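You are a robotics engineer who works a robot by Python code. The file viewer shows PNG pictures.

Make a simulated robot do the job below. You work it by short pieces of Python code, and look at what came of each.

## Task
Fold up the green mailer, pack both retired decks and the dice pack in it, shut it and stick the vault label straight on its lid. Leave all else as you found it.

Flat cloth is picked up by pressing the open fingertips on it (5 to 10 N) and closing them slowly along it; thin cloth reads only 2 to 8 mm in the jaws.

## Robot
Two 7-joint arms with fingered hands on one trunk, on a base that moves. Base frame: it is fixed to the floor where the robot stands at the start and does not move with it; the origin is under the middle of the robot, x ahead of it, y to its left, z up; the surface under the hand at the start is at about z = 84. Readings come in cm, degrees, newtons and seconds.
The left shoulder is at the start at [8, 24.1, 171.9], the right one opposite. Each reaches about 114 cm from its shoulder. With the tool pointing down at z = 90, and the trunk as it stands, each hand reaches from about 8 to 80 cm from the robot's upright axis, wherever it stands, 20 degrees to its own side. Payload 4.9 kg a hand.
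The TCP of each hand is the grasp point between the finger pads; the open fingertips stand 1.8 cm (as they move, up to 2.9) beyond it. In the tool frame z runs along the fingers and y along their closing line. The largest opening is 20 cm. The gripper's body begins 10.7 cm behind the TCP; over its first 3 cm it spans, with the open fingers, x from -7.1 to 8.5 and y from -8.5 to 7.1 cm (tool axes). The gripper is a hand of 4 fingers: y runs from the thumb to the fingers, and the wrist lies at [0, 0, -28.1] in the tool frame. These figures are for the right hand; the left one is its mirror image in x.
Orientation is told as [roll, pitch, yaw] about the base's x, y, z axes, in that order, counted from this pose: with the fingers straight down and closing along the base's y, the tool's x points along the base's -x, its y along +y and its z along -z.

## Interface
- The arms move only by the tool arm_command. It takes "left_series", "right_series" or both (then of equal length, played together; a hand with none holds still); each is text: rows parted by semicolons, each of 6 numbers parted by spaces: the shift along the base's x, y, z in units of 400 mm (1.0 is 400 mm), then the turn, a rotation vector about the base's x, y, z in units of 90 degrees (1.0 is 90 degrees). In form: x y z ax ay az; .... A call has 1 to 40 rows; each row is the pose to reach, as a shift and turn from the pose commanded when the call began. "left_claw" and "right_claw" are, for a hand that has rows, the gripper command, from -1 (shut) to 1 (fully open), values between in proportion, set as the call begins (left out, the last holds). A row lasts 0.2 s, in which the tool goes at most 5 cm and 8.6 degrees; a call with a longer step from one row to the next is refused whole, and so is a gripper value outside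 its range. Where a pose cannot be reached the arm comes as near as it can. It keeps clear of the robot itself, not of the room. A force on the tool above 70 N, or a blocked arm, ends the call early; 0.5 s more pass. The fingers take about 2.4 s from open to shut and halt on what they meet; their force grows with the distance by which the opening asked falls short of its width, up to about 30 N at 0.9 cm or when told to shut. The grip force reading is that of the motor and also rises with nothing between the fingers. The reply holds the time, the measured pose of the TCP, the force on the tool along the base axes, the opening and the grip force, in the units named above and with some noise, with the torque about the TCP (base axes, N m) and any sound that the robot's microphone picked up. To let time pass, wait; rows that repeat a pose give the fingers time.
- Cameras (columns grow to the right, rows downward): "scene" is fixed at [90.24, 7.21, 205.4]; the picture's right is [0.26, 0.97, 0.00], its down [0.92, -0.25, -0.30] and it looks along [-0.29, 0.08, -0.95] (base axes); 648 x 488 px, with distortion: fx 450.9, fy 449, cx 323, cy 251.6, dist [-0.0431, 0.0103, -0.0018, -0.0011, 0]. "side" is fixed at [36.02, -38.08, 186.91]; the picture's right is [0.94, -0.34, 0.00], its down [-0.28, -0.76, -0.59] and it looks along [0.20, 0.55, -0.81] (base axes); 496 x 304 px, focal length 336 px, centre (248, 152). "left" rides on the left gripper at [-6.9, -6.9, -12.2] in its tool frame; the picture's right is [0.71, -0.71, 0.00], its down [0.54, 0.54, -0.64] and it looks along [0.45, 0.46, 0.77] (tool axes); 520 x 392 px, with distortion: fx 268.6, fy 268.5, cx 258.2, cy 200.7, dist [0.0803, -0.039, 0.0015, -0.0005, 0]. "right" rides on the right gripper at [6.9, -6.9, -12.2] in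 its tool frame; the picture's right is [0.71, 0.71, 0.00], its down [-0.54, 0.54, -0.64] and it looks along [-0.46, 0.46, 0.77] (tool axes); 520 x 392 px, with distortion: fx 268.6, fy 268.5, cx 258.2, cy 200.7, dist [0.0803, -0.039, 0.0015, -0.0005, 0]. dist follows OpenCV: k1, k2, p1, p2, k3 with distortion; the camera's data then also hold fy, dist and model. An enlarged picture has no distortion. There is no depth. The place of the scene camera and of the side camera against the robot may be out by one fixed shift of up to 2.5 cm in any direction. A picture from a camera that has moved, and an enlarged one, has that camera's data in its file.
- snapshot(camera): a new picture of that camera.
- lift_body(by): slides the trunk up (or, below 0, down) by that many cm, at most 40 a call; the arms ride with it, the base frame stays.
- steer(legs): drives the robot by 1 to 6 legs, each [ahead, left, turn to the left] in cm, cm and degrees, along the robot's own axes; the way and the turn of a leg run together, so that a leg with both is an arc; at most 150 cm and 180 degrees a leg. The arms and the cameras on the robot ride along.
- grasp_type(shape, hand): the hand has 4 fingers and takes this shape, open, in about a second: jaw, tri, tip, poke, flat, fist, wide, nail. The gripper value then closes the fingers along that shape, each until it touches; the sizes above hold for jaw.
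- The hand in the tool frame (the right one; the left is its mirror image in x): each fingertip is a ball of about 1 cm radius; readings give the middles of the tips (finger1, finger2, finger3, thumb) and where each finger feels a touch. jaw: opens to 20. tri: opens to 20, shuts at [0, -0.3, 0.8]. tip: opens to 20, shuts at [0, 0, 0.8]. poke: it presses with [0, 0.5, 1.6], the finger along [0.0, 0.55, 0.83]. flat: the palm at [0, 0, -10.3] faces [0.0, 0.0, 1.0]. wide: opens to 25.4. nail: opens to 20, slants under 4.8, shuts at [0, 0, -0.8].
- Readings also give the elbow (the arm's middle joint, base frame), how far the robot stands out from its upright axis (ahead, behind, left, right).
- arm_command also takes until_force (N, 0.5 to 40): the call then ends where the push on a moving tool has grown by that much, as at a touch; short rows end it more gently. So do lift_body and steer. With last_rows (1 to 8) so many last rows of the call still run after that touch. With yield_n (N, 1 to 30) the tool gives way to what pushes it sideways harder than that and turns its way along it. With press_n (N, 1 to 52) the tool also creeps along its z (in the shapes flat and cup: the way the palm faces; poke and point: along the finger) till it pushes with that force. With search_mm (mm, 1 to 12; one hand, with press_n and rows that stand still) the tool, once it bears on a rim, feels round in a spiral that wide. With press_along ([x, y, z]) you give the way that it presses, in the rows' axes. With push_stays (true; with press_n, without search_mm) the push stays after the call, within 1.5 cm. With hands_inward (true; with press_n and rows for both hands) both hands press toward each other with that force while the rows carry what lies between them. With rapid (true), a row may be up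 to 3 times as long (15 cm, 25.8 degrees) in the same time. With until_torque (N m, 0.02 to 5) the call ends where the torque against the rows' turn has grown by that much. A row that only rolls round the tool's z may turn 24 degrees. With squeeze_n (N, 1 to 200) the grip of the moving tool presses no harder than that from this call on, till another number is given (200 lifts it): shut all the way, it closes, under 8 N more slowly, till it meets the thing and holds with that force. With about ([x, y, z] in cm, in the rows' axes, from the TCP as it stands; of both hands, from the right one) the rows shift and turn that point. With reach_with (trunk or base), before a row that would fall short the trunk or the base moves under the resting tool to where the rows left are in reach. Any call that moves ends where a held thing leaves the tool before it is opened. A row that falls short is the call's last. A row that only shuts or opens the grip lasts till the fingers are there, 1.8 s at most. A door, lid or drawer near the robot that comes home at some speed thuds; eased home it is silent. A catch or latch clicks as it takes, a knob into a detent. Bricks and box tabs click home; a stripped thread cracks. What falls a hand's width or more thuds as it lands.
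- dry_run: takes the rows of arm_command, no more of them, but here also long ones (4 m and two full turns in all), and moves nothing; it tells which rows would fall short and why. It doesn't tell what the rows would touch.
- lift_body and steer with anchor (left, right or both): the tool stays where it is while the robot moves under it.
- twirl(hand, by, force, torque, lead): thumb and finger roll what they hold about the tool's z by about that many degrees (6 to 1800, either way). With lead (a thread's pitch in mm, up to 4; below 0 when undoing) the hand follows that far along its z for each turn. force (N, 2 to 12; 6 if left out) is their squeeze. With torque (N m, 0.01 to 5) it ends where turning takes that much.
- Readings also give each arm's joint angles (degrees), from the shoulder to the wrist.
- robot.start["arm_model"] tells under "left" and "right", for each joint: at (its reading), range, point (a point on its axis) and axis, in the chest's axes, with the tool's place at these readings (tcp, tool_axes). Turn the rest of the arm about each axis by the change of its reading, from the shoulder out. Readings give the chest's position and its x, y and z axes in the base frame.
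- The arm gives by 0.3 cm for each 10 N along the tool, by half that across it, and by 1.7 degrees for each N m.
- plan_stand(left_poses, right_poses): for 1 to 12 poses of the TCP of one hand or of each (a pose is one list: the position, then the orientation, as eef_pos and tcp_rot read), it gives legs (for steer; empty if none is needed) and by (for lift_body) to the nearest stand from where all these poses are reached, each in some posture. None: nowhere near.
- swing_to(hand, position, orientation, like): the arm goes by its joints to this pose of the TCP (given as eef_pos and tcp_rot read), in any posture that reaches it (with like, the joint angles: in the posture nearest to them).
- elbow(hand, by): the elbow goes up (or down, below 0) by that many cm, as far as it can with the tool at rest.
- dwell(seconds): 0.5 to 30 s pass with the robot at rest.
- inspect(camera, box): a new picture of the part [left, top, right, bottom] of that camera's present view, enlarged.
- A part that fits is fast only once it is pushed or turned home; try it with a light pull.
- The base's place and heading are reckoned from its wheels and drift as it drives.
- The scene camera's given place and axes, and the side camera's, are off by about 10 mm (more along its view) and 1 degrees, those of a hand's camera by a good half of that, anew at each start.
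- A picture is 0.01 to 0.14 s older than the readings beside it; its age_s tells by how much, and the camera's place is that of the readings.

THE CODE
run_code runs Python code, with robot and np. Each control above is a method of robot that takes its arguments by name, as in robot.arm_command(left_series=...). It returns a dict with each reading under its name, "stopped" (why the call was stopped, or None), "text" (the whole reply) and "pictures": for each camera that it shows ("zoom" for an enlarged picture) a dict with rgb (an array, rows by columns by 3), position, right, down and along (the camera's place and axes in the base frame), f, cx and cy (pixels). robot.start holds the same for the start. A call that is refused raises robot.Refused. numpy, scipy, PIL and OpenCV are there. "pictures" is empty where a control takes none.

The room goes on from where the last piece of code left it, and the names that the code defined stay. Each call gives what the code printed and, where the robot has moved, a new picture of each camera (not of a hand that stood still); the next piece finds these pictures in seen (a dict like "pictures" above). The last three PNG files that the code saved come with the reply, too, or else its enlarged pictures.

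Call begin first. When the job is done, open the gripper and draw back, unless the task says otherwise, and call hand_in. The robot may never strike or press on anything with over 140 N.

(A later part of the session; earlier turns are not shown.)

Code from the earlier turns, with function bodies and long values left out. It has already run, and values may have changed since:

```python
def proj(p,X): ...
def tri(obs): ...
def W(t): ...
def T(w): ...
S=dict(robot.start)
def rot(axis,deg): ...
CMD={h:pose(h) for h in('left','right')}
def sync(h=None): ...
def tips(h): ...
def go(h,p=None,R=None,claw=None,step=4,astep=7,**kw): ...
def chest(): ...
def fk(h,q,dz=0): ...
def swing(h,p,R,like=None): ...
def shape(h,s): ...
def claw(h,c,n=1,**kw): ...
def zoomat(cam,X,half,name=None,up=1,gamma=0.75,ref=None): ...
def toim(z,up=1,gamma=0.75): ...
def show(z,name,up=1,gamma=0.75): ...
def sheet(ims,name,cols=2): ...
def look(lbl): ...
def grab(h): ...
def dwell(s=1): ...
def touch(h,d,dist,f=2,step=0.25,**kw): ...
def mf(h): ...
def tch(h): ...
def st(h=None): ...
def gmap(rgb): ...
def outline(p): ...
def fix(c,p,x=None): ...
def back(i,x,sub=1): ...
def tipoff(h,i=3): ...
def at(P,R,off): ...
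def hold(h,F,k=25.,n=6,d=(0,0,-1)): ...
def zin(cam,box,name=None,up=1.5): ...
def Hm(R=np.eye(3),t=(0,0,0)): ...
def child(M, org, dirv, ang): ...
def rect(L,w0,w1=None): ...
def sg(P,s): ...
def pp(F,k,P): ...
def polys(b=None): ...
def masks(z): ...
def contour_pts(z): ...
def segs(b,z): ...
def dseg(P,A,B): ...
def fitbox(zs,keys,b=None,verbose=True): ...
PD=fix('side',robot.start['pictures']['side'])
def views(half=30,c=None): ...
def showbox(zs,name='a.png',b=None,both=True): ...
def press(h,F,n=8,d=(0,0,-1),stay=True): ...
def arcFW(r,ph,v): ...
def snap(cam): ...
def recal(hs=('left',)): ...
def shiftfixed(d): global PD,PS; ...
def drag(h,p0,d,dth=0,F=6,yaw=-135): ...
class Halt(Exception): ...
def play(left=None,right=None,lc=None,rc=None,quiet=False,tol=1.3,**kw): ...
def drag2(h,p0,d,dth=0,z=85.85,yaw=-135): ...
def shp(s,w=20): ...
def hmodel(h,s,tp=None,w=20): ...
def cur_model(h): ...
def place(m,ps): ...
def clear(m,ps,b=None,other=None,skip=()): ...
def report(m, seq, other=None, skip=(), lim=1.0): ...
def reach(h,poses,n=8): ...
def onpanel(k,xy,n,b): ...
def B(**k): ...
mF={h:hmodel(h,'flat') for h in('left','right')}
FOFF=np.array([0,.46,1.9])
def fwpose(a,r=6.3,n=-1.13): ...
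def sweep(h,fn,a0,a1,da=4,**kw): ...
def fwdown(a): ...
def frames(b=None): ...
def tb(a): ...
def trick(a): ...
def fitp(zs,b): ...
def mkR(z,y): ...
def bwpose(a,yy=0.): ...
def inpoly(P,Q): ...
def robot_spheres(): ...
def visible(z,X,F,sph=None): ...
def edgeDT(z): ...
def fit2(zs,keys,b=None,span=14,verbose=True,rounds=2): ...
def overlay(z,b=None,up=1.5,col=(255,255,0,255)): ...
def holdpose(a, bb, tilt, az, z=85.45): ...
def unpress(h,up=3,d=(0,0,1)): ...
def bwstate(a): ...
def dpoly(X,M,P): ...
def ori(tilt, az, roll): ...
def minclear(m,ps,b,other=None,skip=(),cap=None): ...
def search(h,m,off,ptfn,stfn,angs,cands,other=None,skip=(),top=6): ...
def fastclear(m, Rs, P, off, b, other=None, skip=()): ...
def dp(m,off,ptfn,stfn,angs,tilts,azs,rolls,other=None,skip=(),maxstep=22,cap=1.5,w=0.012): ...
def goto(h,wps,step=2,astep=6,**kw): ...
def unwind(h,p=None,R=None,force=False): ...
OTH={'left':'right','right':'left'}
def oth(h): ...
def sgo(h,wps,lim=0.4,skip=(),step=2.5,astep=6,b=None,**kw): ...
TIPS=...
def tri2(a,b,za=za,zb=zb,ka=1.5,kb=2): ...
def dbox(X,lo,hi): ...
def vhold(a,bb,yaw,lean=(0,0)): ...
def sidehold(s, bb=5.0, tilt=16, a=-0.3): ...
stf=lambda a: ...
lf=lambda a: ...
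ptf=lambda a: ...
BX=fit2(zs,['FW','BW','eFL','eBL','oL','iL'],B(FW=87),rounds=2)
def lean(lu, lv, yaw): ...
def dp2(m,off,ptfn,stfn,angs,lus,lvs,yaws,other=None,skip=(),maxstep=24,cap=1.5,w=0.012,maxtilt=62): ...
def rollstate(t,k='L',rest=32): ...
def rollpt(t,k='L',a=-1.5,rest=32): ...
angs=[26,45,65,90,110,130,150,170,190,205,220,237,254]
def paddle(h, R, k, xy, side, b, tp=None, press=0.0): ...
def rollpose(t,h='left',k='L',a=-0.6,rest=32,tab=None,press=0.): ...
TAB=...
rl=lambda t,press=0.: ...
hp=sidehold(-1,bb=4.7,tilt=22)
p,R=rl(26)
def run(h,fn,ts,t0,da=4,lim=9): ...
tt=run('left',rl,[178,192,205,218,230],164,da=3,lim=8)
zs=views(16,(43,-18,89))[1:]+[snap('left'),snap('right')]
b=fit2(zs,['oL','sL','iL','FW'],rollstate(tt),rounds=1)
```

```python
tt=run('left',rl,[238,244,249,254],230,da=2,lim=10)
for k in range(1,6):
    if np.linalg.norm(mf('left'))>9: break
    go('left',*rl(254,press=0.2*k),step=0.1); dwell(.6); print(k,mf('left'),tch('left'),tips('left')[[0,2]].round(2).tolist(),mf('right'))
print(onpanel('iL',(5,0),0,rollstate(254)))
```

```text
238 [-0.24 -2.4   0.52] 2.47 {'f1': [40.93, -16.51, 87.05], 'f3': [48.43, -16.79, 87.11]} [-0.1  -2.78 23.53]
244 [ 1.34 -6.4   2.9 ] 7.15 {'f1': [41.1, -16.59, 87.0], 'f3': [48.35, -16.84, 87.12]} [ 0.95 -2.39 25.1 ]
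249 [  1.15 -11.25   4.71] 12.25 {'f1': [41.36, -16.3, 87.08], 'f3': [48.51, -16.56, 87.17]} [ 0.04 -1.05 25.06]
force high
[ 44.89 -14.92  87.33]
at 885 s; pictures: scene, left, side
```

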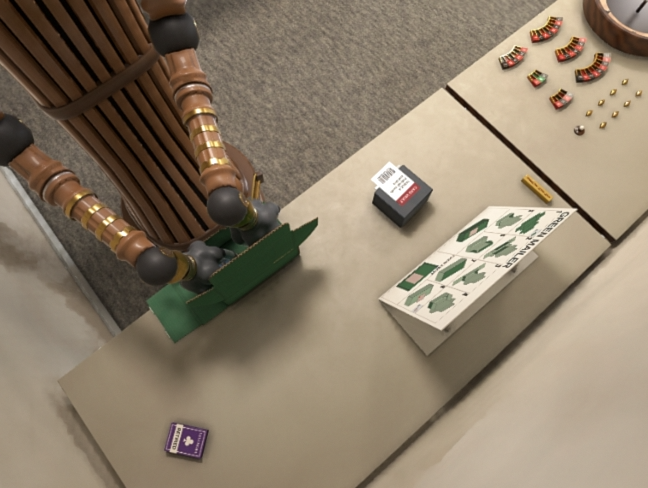

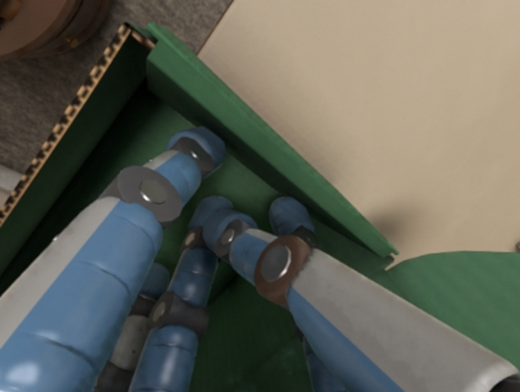

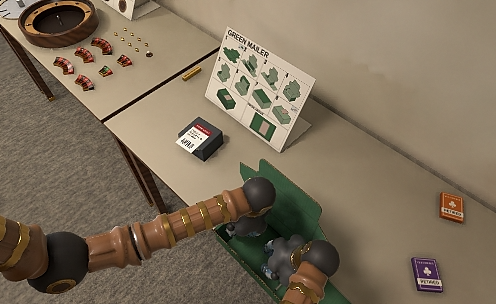

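```python
zr=snap('right'); print(proj(zr,W(onpanel('base',(-4,10),0,BX))),proj(zr,W(onpanel('base',(4,10),0,BX))))
za=zin('right',[370,170,520,290]); zb=zin('left',[90,0,270,140]); zc=zin('left',[280,160,440,290]); zd=fix('side',zoomat('side',(39,-16,88),6,ref=PD))
sheet([toim(z,648/z['rgb'].shape[1],0.55) for z in(za,zb,zc,zd)],'a.png')
print(S['last']['text'][-400:])
```

```text
[385.64 199.7 ] [319.29 237.97]
62, 0.0, 3.01], -, [-3.76, -0.15, 2.93], -]
right_joint angles: [28.2, 6.7, -41.5, 78.4, 26.5, -77.4, -78.8]
right_elbow: [24.74, -44.62, 121.83]
trunk travel left (down, up): [-67.8, 16.2]
robot x, y, heading: [-1.31, -28.77, 25.0]
stands out: [64.6, 30.0, 34.9, 34.9]
chest position: [-0.75, -28.75, 165.96]
chest axes: [[0.9068, 0.4216, -0.0014], [-0.4216, 0.9068, 0.0013], [0.0018, -0.0006, 1.0]]
at 885 s; pictures: a.png
```

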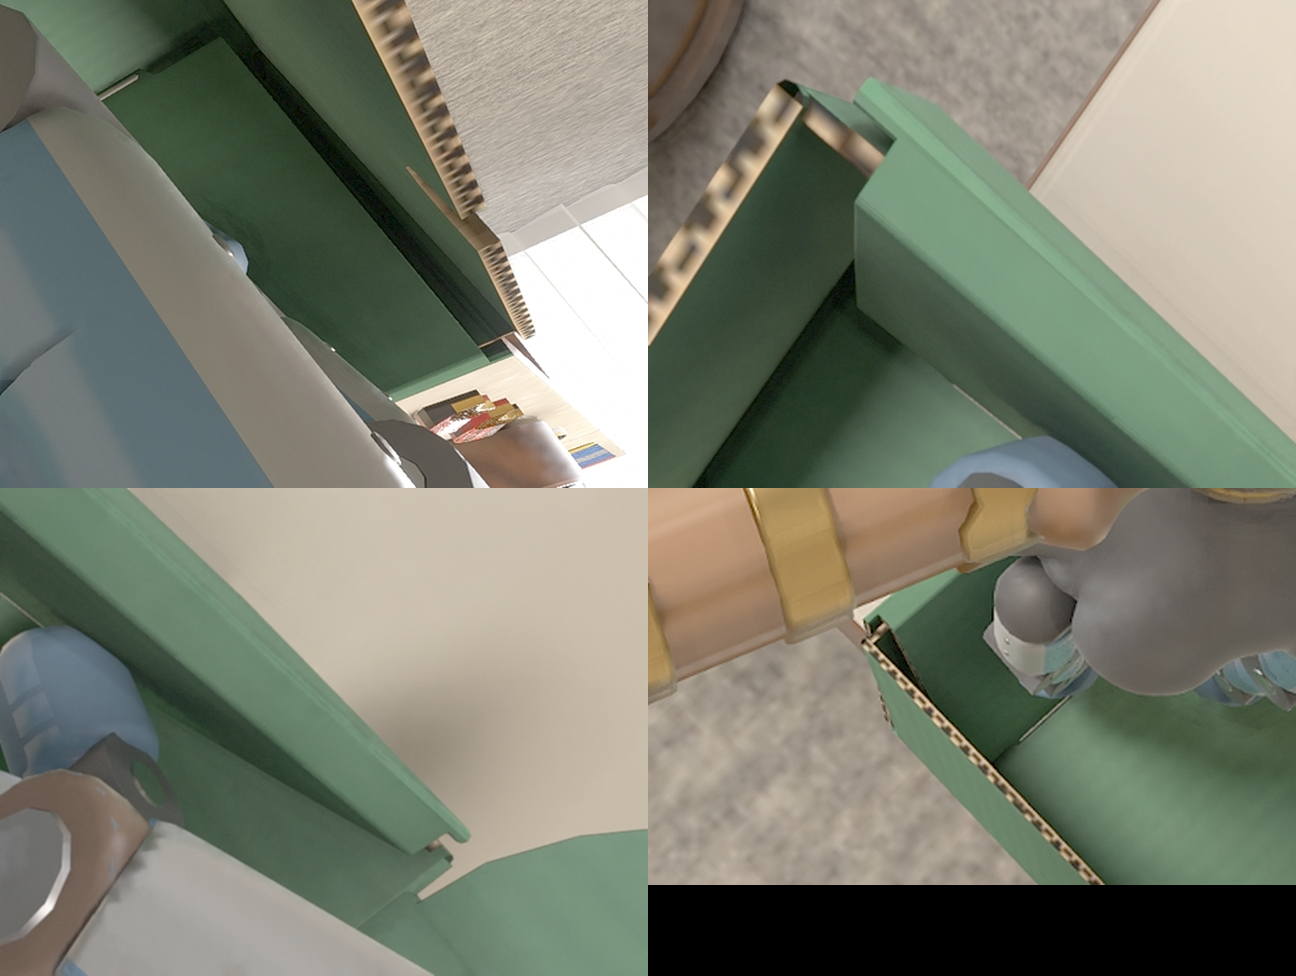

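```python
go('left',*rl(236),step=0.3); dwell(.5); print(mf('left'))
press('right',36); 
zs=views(20,(43,-24,90)); b=fit2(zs,['u','v','th','FW','BW'],rollstate(236),rounds=1); BX.update({k:b[k] for k in('u','v','th','FW','BW')})
TAB2=[(230,0,-16,6.2),(254,0,-16,6.2)]
r2=lambda t:rollpose(t,a=-0.1,tab=TAB2)
go('left',*r2(235),step=0.3); dwell(.5); print(mf('left'),tips('left')[[0,2]])
dirL=rot('z',BX['th'])@np.array([0,1,0.12])
for k in range(14):
    r=go('left',CMD['left'][0]+0.2*dirL,step=0.1); dwell(.5); F=mf('left'); print(k,F,tch('left'),mf('right'))
    if np.linalg.norm(F)>17 or 'click' in r['text'] or 'click' in S['last']['text']: break
```

```text
[ 0.49 -1.48  0.52]
fit {'u': 44.4, 'v': -25.8, 'th': -2.1, 'FW': 85.3, 'BW': 86.1} inl 0.65
[ 0.05 -0.44  0.62] [[ 41.4  -17.64  87.05]
 [ 47.74 -17.85  87.01]]
0 [-0.11 -1.    0.45] {'f3': [48.25, -16.98, 86.27]} [-0.8   0.43 36.28]
1 [-0.19 -1.51  1.32] {'f3': [48.29, -16.68, 86.0]} [-0.85  0.59 37.04]
2 [ 0.57 -2.95  1.42] {'f3': [48.2, -16.68, 86.21]} [-0.68 -0.47 35.88]
3 [ 0.26 -5.52 -0.36] {'f3': [48.26, -16.91, 86.2]} [ 0.36  0.1  36.75]
4 [ 1.46 -7.53 -0.42] {'f3': [48.18, -16.67, 86.29]} [-0.64  0.65 36.58]
5 [  0.89 -10.4    1.67] {'f1': [41.43, -16.35, 86.61], 'f3': [48.13, -16.59, 86.54]} [ 0.12  0.55 36.74]
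6 [ -0.16 -14.08   4.47] {'f1': [40.54, -16.38, 86.51], 'f3': [48.16, -16.59, 86.77]} [-1.72  0.77 37.91]
7 [ -3.08 -15.78   4.82] {'f1': [41.53, -16.34, 86.64], 'f3': [48.23, -16.48, 86.71]} [-1.61  1.13 37.32]
8 [ -0.97 -17.28   4.88] {'f1': [41.27, -16.07, 86.41], 'f3': [48.18, -16.42, 86.55]} [-1.4   1.16 37.07]
at 906 s; pictures: scene, right, left, side, 908_zoom.png, 909_zoom.png
```

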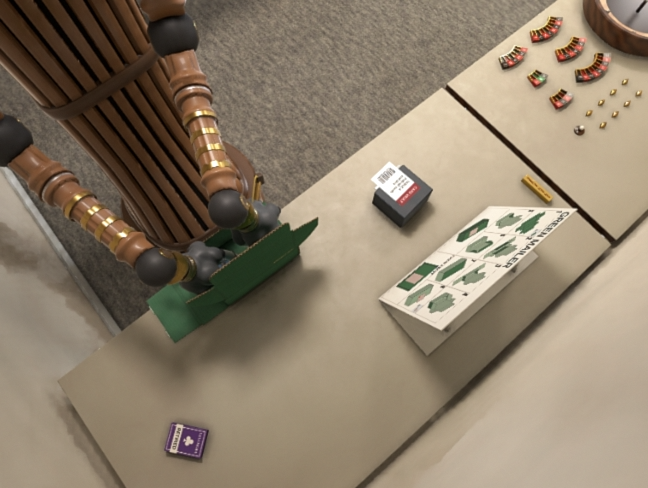

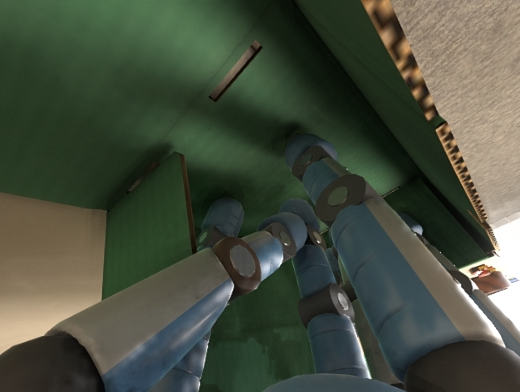

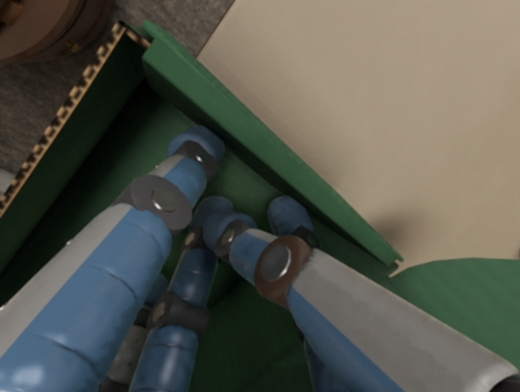

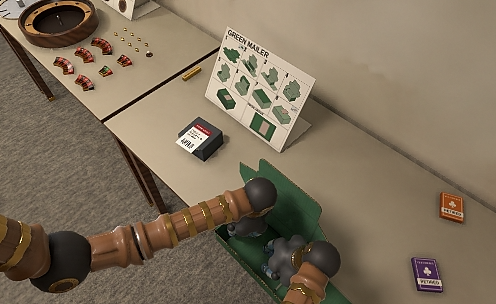

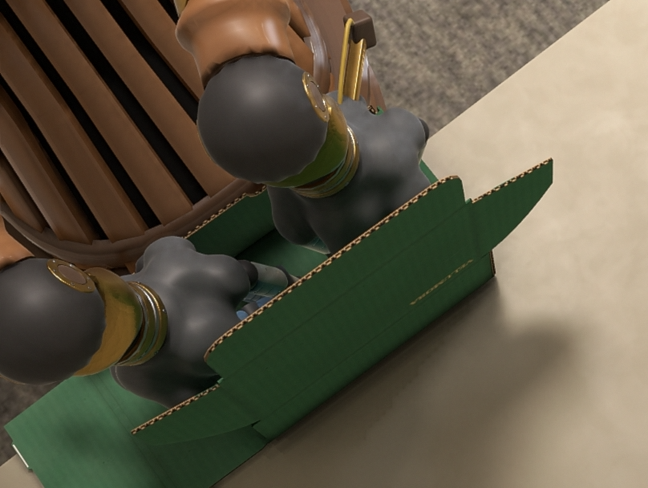

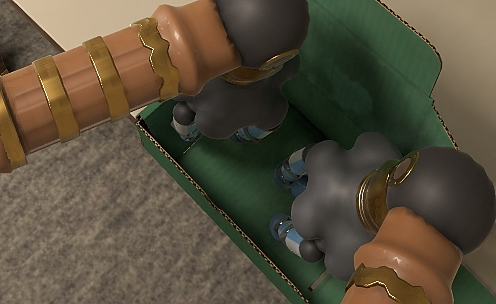

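```python
go('left',CMD['left'][0]-1.1*dirL,step=0.2); dwell(.6); print(mf('left'),tch('left'))
zl_=zin('left',[95,0,215,110]); zr_=zin('right',[385,165,515,275]); zs_=fix('side',zoomat('side',(38,-16,88.5),6.5,ref=PD))
b0=B(oL=90,sL=90,iL=76)
for z,n in((zl_,'a.png'),(zr_,'b.png'),(zs_,'c.png')):
    im=toim(z,2,0.5); im.save(n)
```

```text
[ 0.26 -5.68  1.83] {'f3': [48.64, -16.33, 86.52]}
at 909 s; pictures: scene, right, left, side, a.png, b.png, c.png
```

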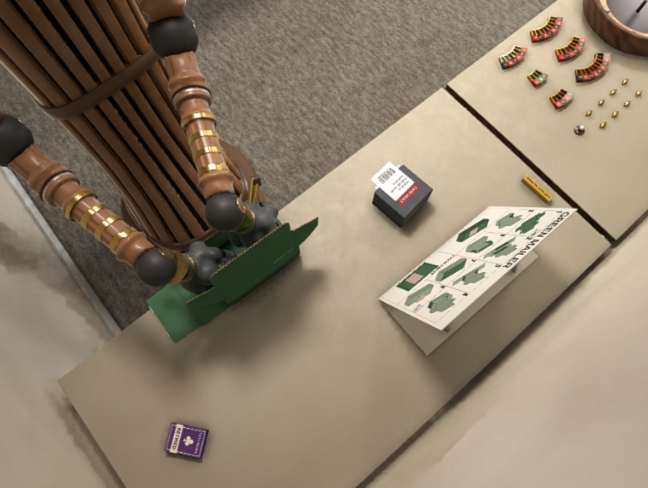

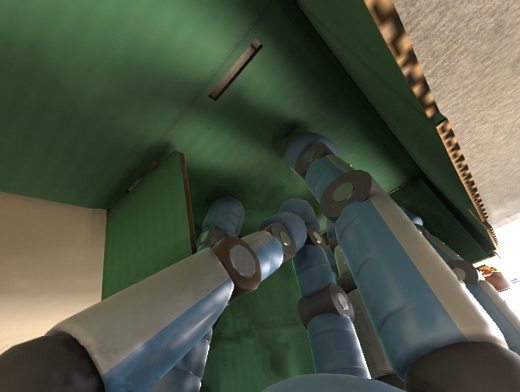

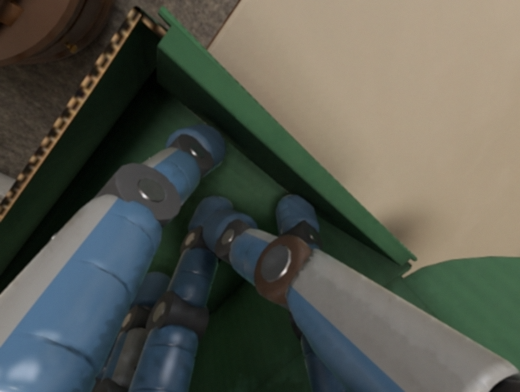

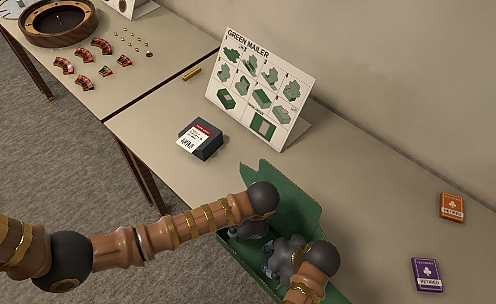

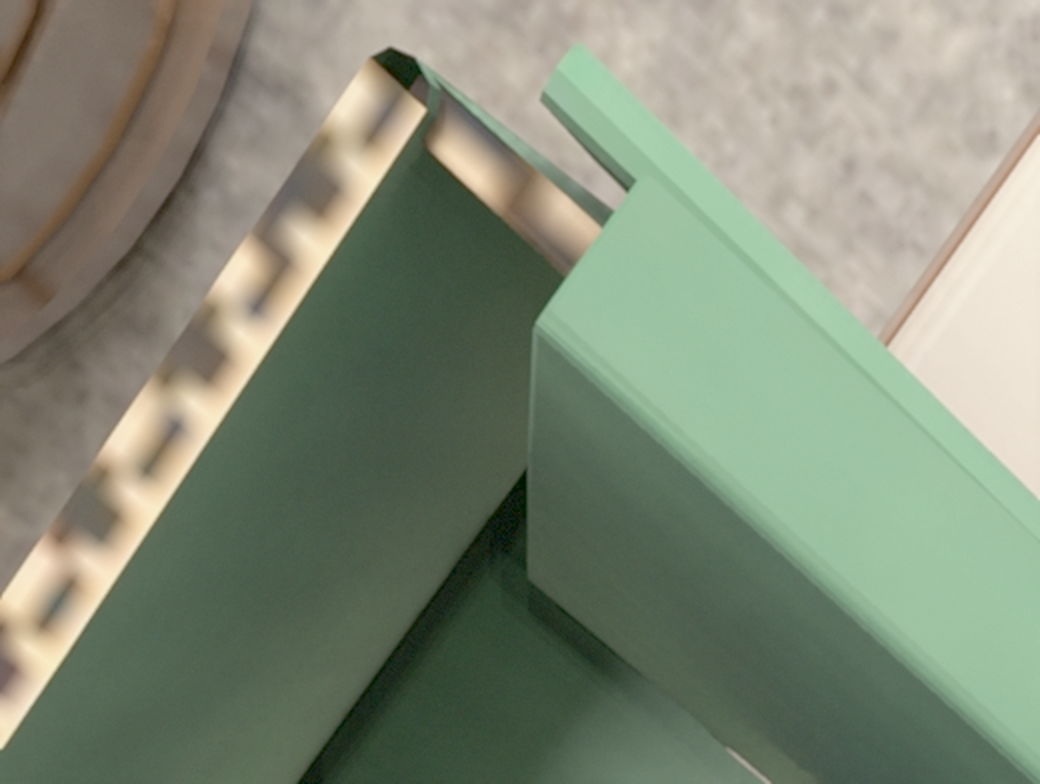

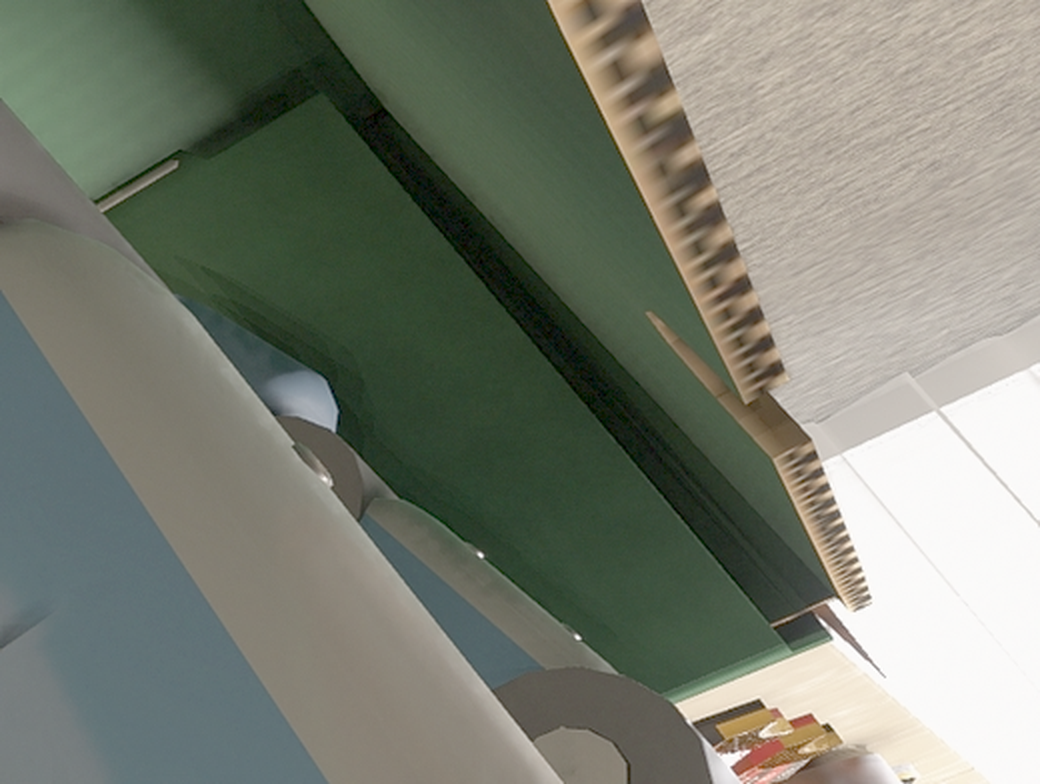

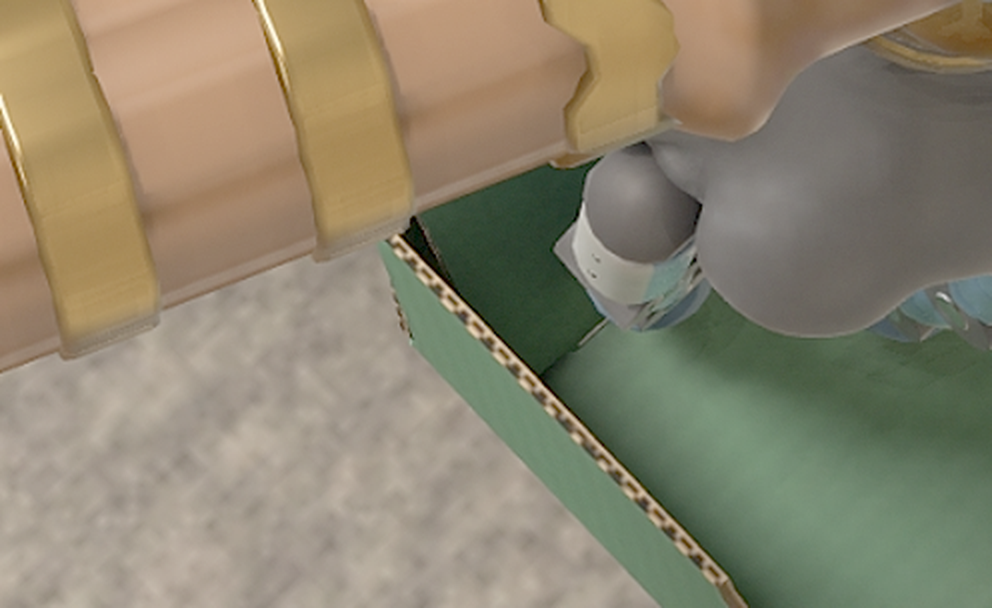

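```python
def loc(X,b=None):
    M=frames(b)['base']; return (np.asarray(X)-M[:3,3])@M[:3,:3]
def tz(obs):
    X,r=tri([(z,(np.array(uv)+.5)/k-.5) for z,uv,k in obs]); return loc(T(X)),r
print('inner bottom',tz([(zl_,(528,578),2),(zr_,(322,94),2)]))
print('spine inner',tz([(zl_,(535,325),2),(zr_,(790,652),2)]))
print('outer top',tz([(zl_,(560,70),2),(zr_,(832,635),2)]))
print('FW top corner',tz([(zl_,(426,110),2),(zr_,(848,610),2)]))
print('tab end',tz([(zl_,(728,745),2),(zr_,(180,162),2),(zs_,(580,346),2)]))
print(loc(T(zl_['position'])),loc(T(zr_['position'])))
sheet([overlay(z,b0,1.25) for z in(zl_,zr_,zs_)],'a.png',3)
```

```text
inner bottom (array([-7.03,  9.16,  0.48]), array([0.12, 0.12]))
spine inner (array([-7.32, 11.17,  8.09]), array([0.13, 0.13]))
outer top (array([-7.74, 11.92,  8.01]), array([0.14, 0.14]))
FW top corner (array([-8.03, 11.47,  7.88]), array([0.13, 0.13]))
tab end (array([-5.18,  9.07,  0.31]), array([0.11, 0.2 , 0.13]))
[-6.45 11.87 17.29] [ -7.49 -17.24  11.23]
at 909 s; pictures: a.png
```

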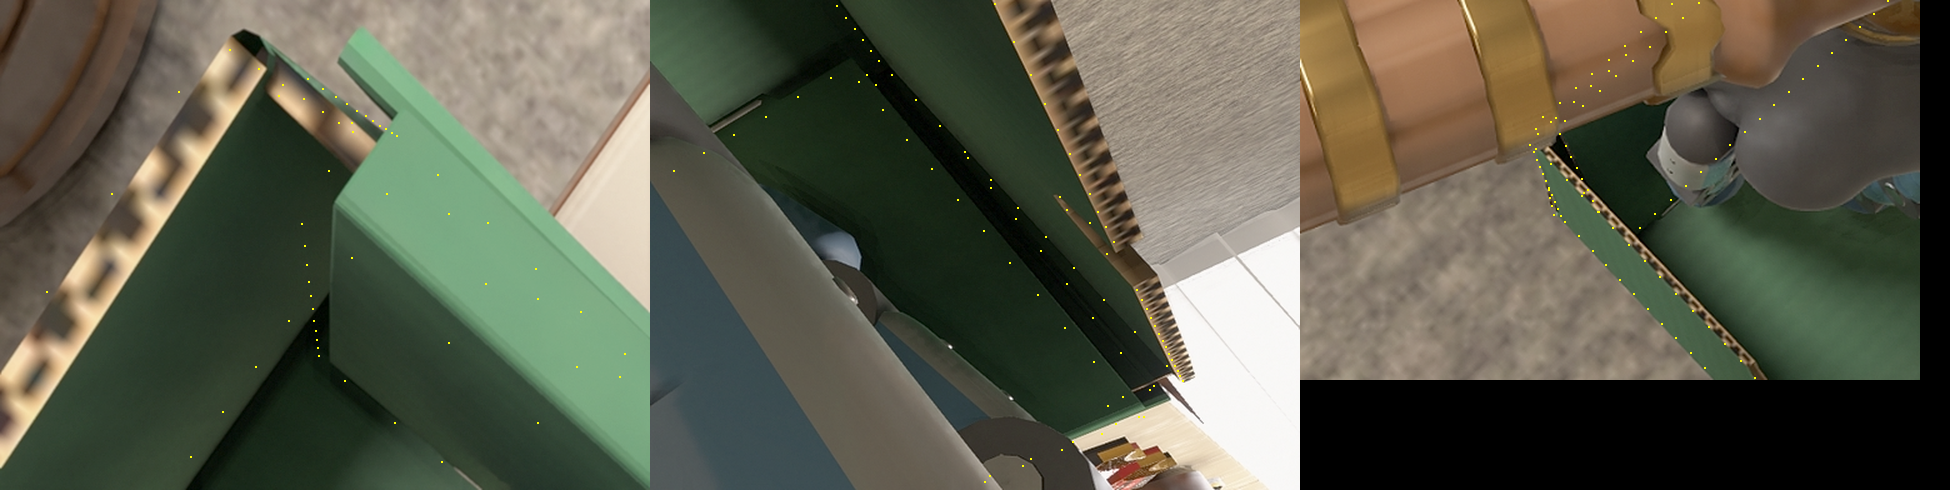

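```python
press('right',50)
dirL=rot('z',BX['th'])@np.array([0,1,0.35])
for k in range(14):
    r=go('left',CMD['left'][0]+0.22*dirL,step=0.12,tol=2); dwell(.5); F=mf('left'); print(k,F,tch('left'),mf('right'))
    if np.linalg.norm(F)>26 or 'click' in r['text'] or 'click' in S['last']['text']: break
zr_=zin('right',[385,165,515,275]); zl_=zin('left',[95,0,215,110]); sheet([toim(z,1.25,.5) for z in(zr_,zl_)],'a.png')
```

```text
0 [ 0.07 -1.43  0.48] {'f3': [47.69, -16.29, 86.48]} [-3.63 -1.83 50.1 ]
1 [-1.69 -3.9   0.44] {'f1': [40.98, -16.19, 86.43], 'f3': [48.02, -16.47, 86.31]} [-3.99 -0.9  49.45]
2 [-1.35 -8.35  0.82] {'f1': [41.24, -16.13, 86.43], 'f3': [48.16, -16.31, 86.49]} [-3.88  0.61 49.45]
3 [ -2.39 -10.55   0.93] {'f1': [40.58, -16.02, 86.49], 'f3': [48.2, -16.22, 86.59]} [-4.43  1.13 48.74]
4 [ -1.73 -12.75  -0.17] {'f1': [40.84, -15.8, 86.64], 'f3': [48.23, -16.17, 86.75]} [-4.22  1.35 49.91]
5 [ -2.77 -14.7    2.57] {'f1': [41.3, -15.73, 86.92], 'f3': [48.41, -15.99, 86.93]} [-4.13  2.38 49.33]
6 [ -0.23 -16.56   0.59] {'f1': [41.07, -15.5, 86.99], 'f3': [48.39, -15.65, 87.06]} [-4.62  1.44 52.63]
7 [ -2.45 -17.42   0.78] {'f1': [41.24, -15.43, 87.0], 'f3': [48.55, -15.65, 87.09]} [-2.25  1.75 49.3 ]
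8 [ -0.25 -19.19   1.18] {'f1': [41.25, -15.43, 87.21], 'f3': [48.37, -15.66, 86.97]} [-2.85  1.99 50.26]
9 [  1.57 -18.11  -0.81] {'f1': [40.65, -14.85, 87.25], 'f3': [48.44, -15.15, 87.12]} [-2.68  1.98 50.13]
10 [ -0.79 -17.62  -2.12] {'f1': [40.85, -14.52, 87.59], 'f3': [48.19, -14.73, 87.42]} [-4.02  2.32 50.14]
11 [  0.07 -17.21  -3.77] {'f1': [41.41, -14.59, 87.94], 'f3': [48.12, -14.82, 87.66]} [-2.38  2.95 48.2 ]
12 [  0.92 -18.82  -6.45] {'f1': [41.36, -14.59, 87.83], 'f3': [48.14, -14.7, 87.67]} [-3.88  3.25 50.07]
13 [  0.16 -20.58  -7.67] {'f1': [41.16, -14.29, 87.56], 'f3': [47.9, -14.42, 87.58]} [-3.76  6.07 48.55]
at 931 s; pictures: scene, right, left, side, a.png
```

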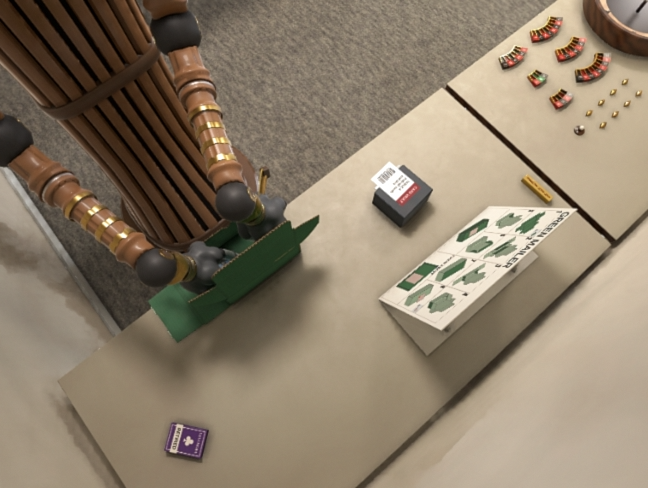

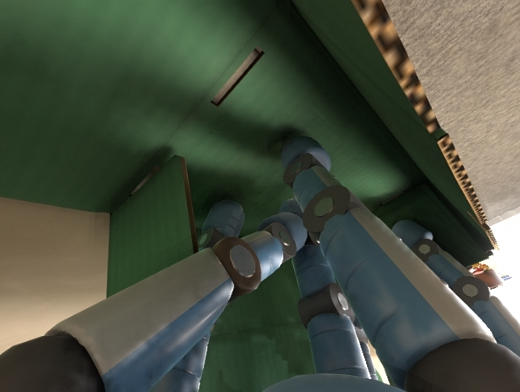

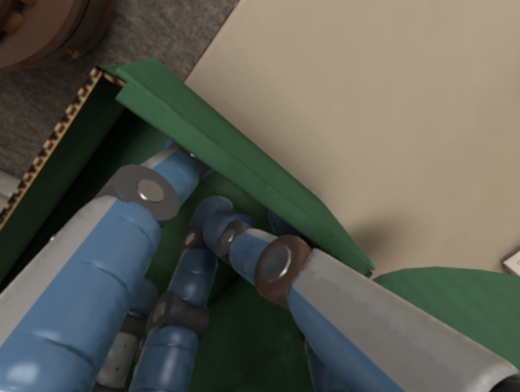

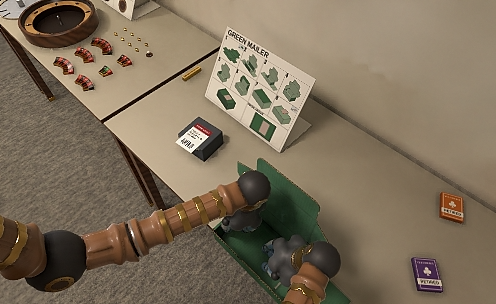

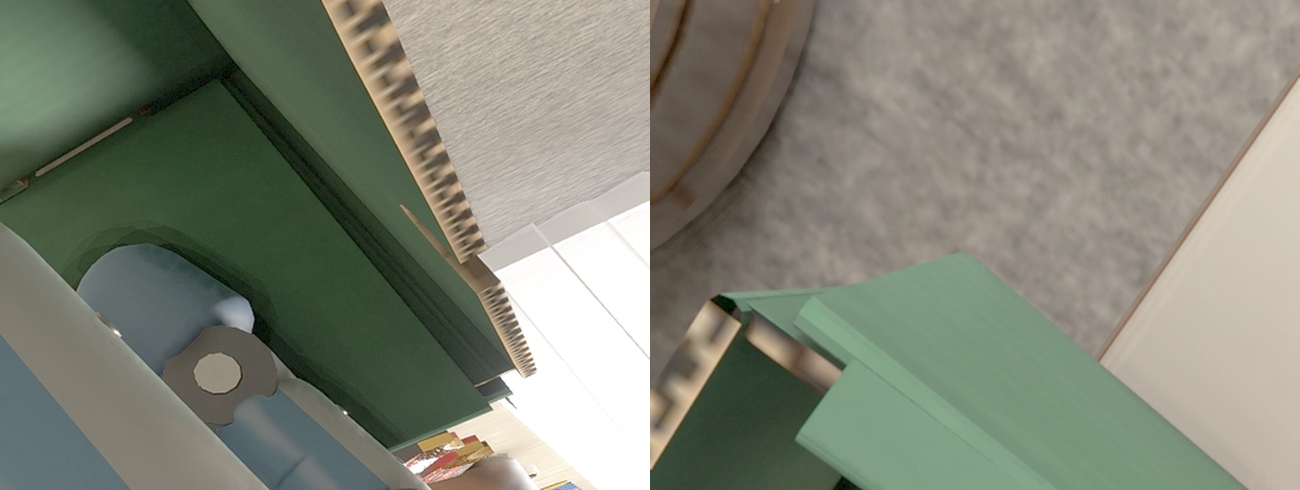

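```python
ims=[]
for k in range(4):
    r=go('left',CMD['left'][0]+[0,-0.05,-0.3],step=0.12,tol=2); dwell(.5); print(k,mf('left'),tch('left'))
ims.append(toim(zin('right',[370,160,470,235]),1.25,.5))
for k in range(5):
    r=go('left',CMD['left'][0]+[0,-0.6,0],step=0.2,tol=2); dwell(.5); print(k,mf('left'),tch('left'))
ims.append(toim(zin('right',[370,160,470,235]),1.25,.5))
sheet(ims,'a.png')
```

```text
0 [ -1.69 -21.1   -0.24] {'f1': [41.24, -14.16, 87.62], 'f3': [47.97, -14.38, 87.57]}
1 [ -2.46 -18.77   6.43] {'f1': [41.3, -14.32, 87.41], 'f3': [47.84, -14.32, 87.44]}
2 [ -2.73 -16.65   7.08] {'f1': [41.34, -14.36, 87.27], 'f3': [47.96, -14.48, 87.11]}
3 [ -2.05 -15.07   4.92] {'f1': [41.21, -14.39, 86.91], 'f3': [48.23, -14.42, 86.87]}
0 [-0.17 -8.27  2.91] {'f1': [41.4, -14.31, 87.08], 'f3': [48.51, -14.5, 86.75]}
1 [ 0.33 -0.76 -0.21] None
2 [0.01 0.62 0.02] None
3 [0.25 0.03 0.05] None
4 [0.14 0.1  0.68] None
at 945 s; pictures: scene, left, side, a.png
```

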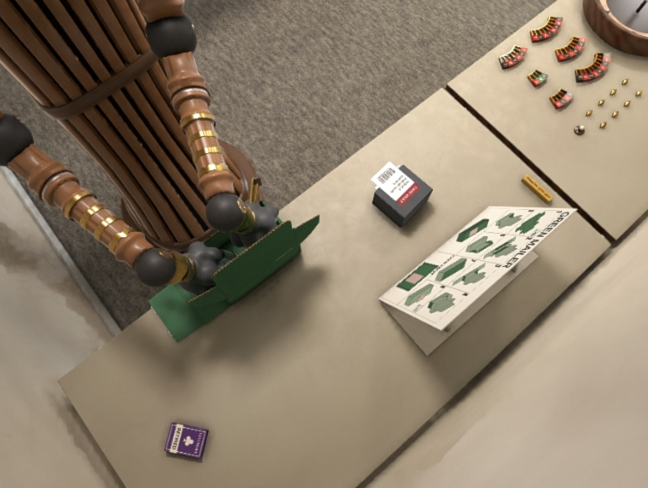

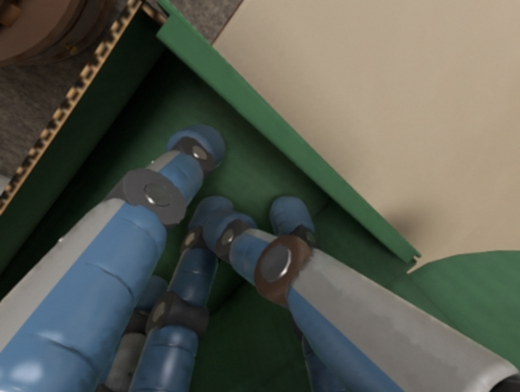

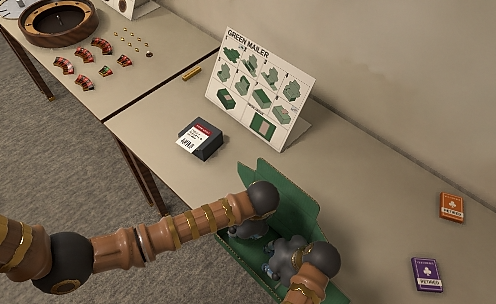

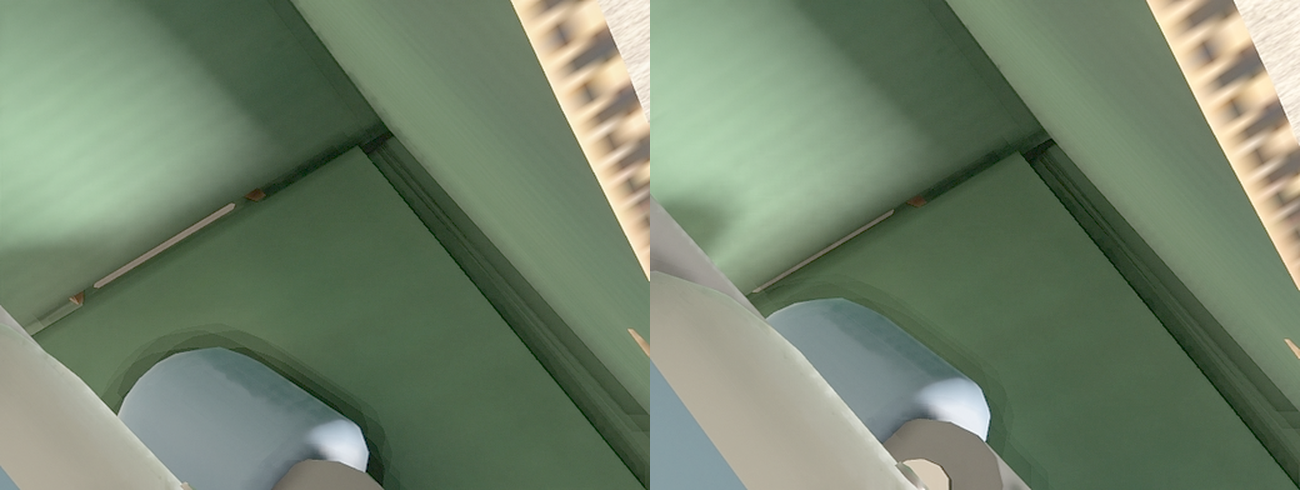

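```python
_dwell=dwell
def dwell(s=1):
    r=_dwell(s)
    extra=[l for l in r['text'].split('\n') if not any(l.startswith(x) for x in('t:','left_','right_','trunk travel','robot x','stands out','chest ')) and 'joints allow a turn' not in l]
    if extra: print('  >>',' | '.join(extra))
    return r
press('right',20); sync('left')
BX.update(oL=90,sL=90,iL=90,v=BX['v']+0.6)
go('left',CMD['left'][0]+[0,0,8],step=1); go('left',CMD['left'][0]+[-2,8,2],lean(-10,15,-180))
zs=views(20,(43,-22,90))+[snap('left')]; BX=fit2(zs,['u','v','th','FW','BW','lid','oL','iL'],rounds=2); showbox(zs,both=False)
zt=fix('side',zoomat('side',onpanel('base',(0,10.5),2,BX),7,ref=PD)); show(zt,'b.png',2,.5)
```

```text
fit {'u': 44.3, 'v': -25.2, 'th': -1.5, 'FW': 88.2, 'BW': 86.0, 'lid': 2.4, 'oL': 89.8, 'iL': 97.0} inl 0.7
at 952 s; pictures: scene, right, left, side, a.png, b.png
```

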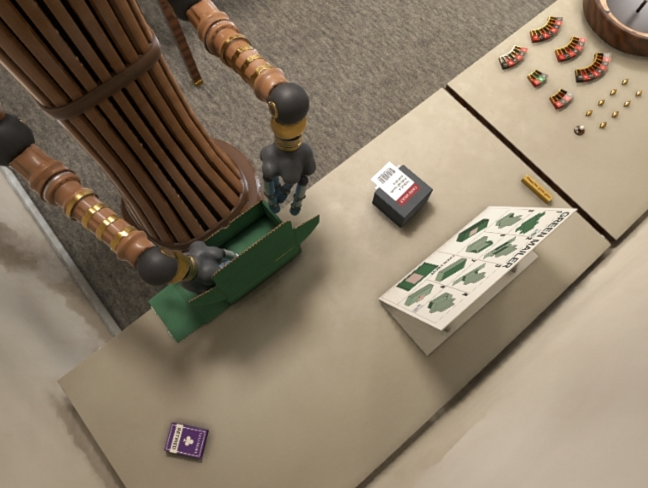

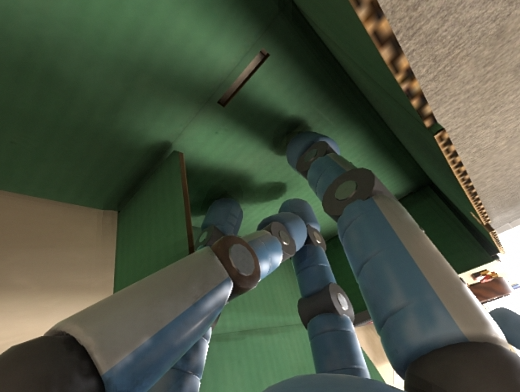

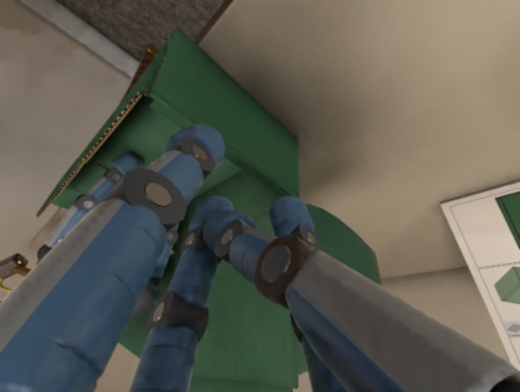

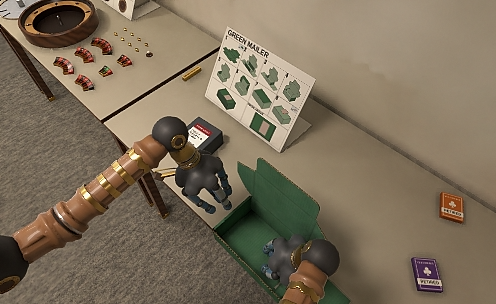

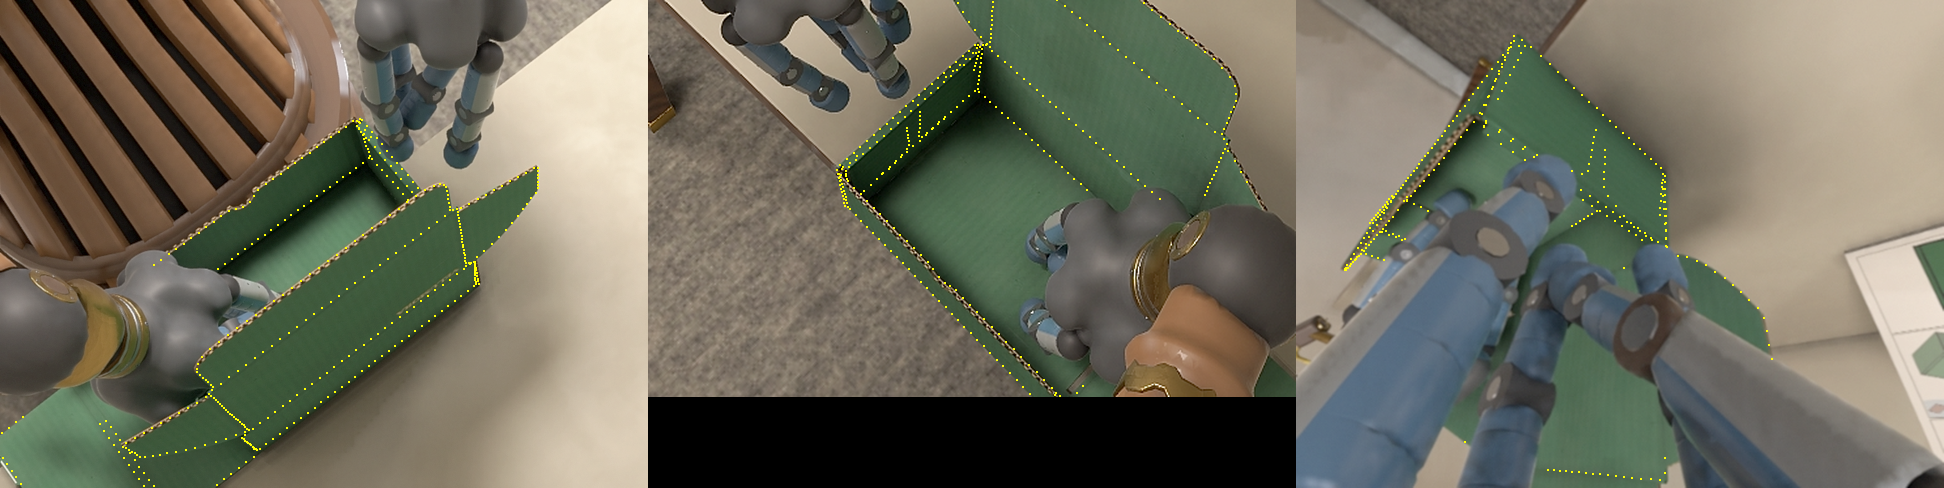

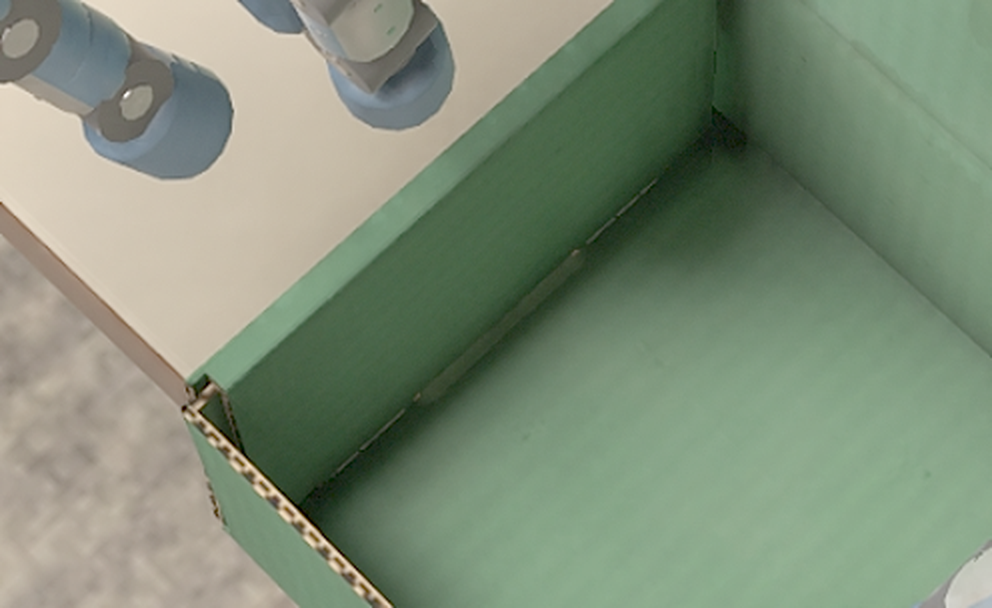

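```python
BX.update(oL=90,sL=90,iL=90,eFL=90,eBL=90)
R=rot('z',BX['th'])@lean(0,8,-180)
P=onpanel('base',(-0.3,11.3),8.33+1.25,BX)
sgo('left',[(at(P+[0,0,2],R,FOFF)),(at(P+[0,0,0.3],R,FOFF))],step=1,skip=[('sL','f'),('oL','f'),('iL','f'),('eFL','f'),('eBL','f')],lim=0)
r=touch('left',(0,0,-1),1.6,f=12,step=0.1,quiet=True); print(mf('left'),tch('left')); dwell(.5); print(mf('left'),tch('left'))
unpress('left',3); 
zt=fix('side',zoomat('side',onpanel('base',(0,10.5),2,BX),7,ref=PD)); show(zt,'b.png',2,.5)
```

```text
[-0.28  0.57  2.7 ] {'f1': [40.74, -13.71, 92.51], 'f3': [47.98, -13.93, 92.46]}
[-0.17  0.42  2.6 ] {'f1': [40.75, -13.69, 92.49], 'f3': [48.0, -13.89, 92.51]}
at 959 s; pictures: scene, left, side, b.png
```

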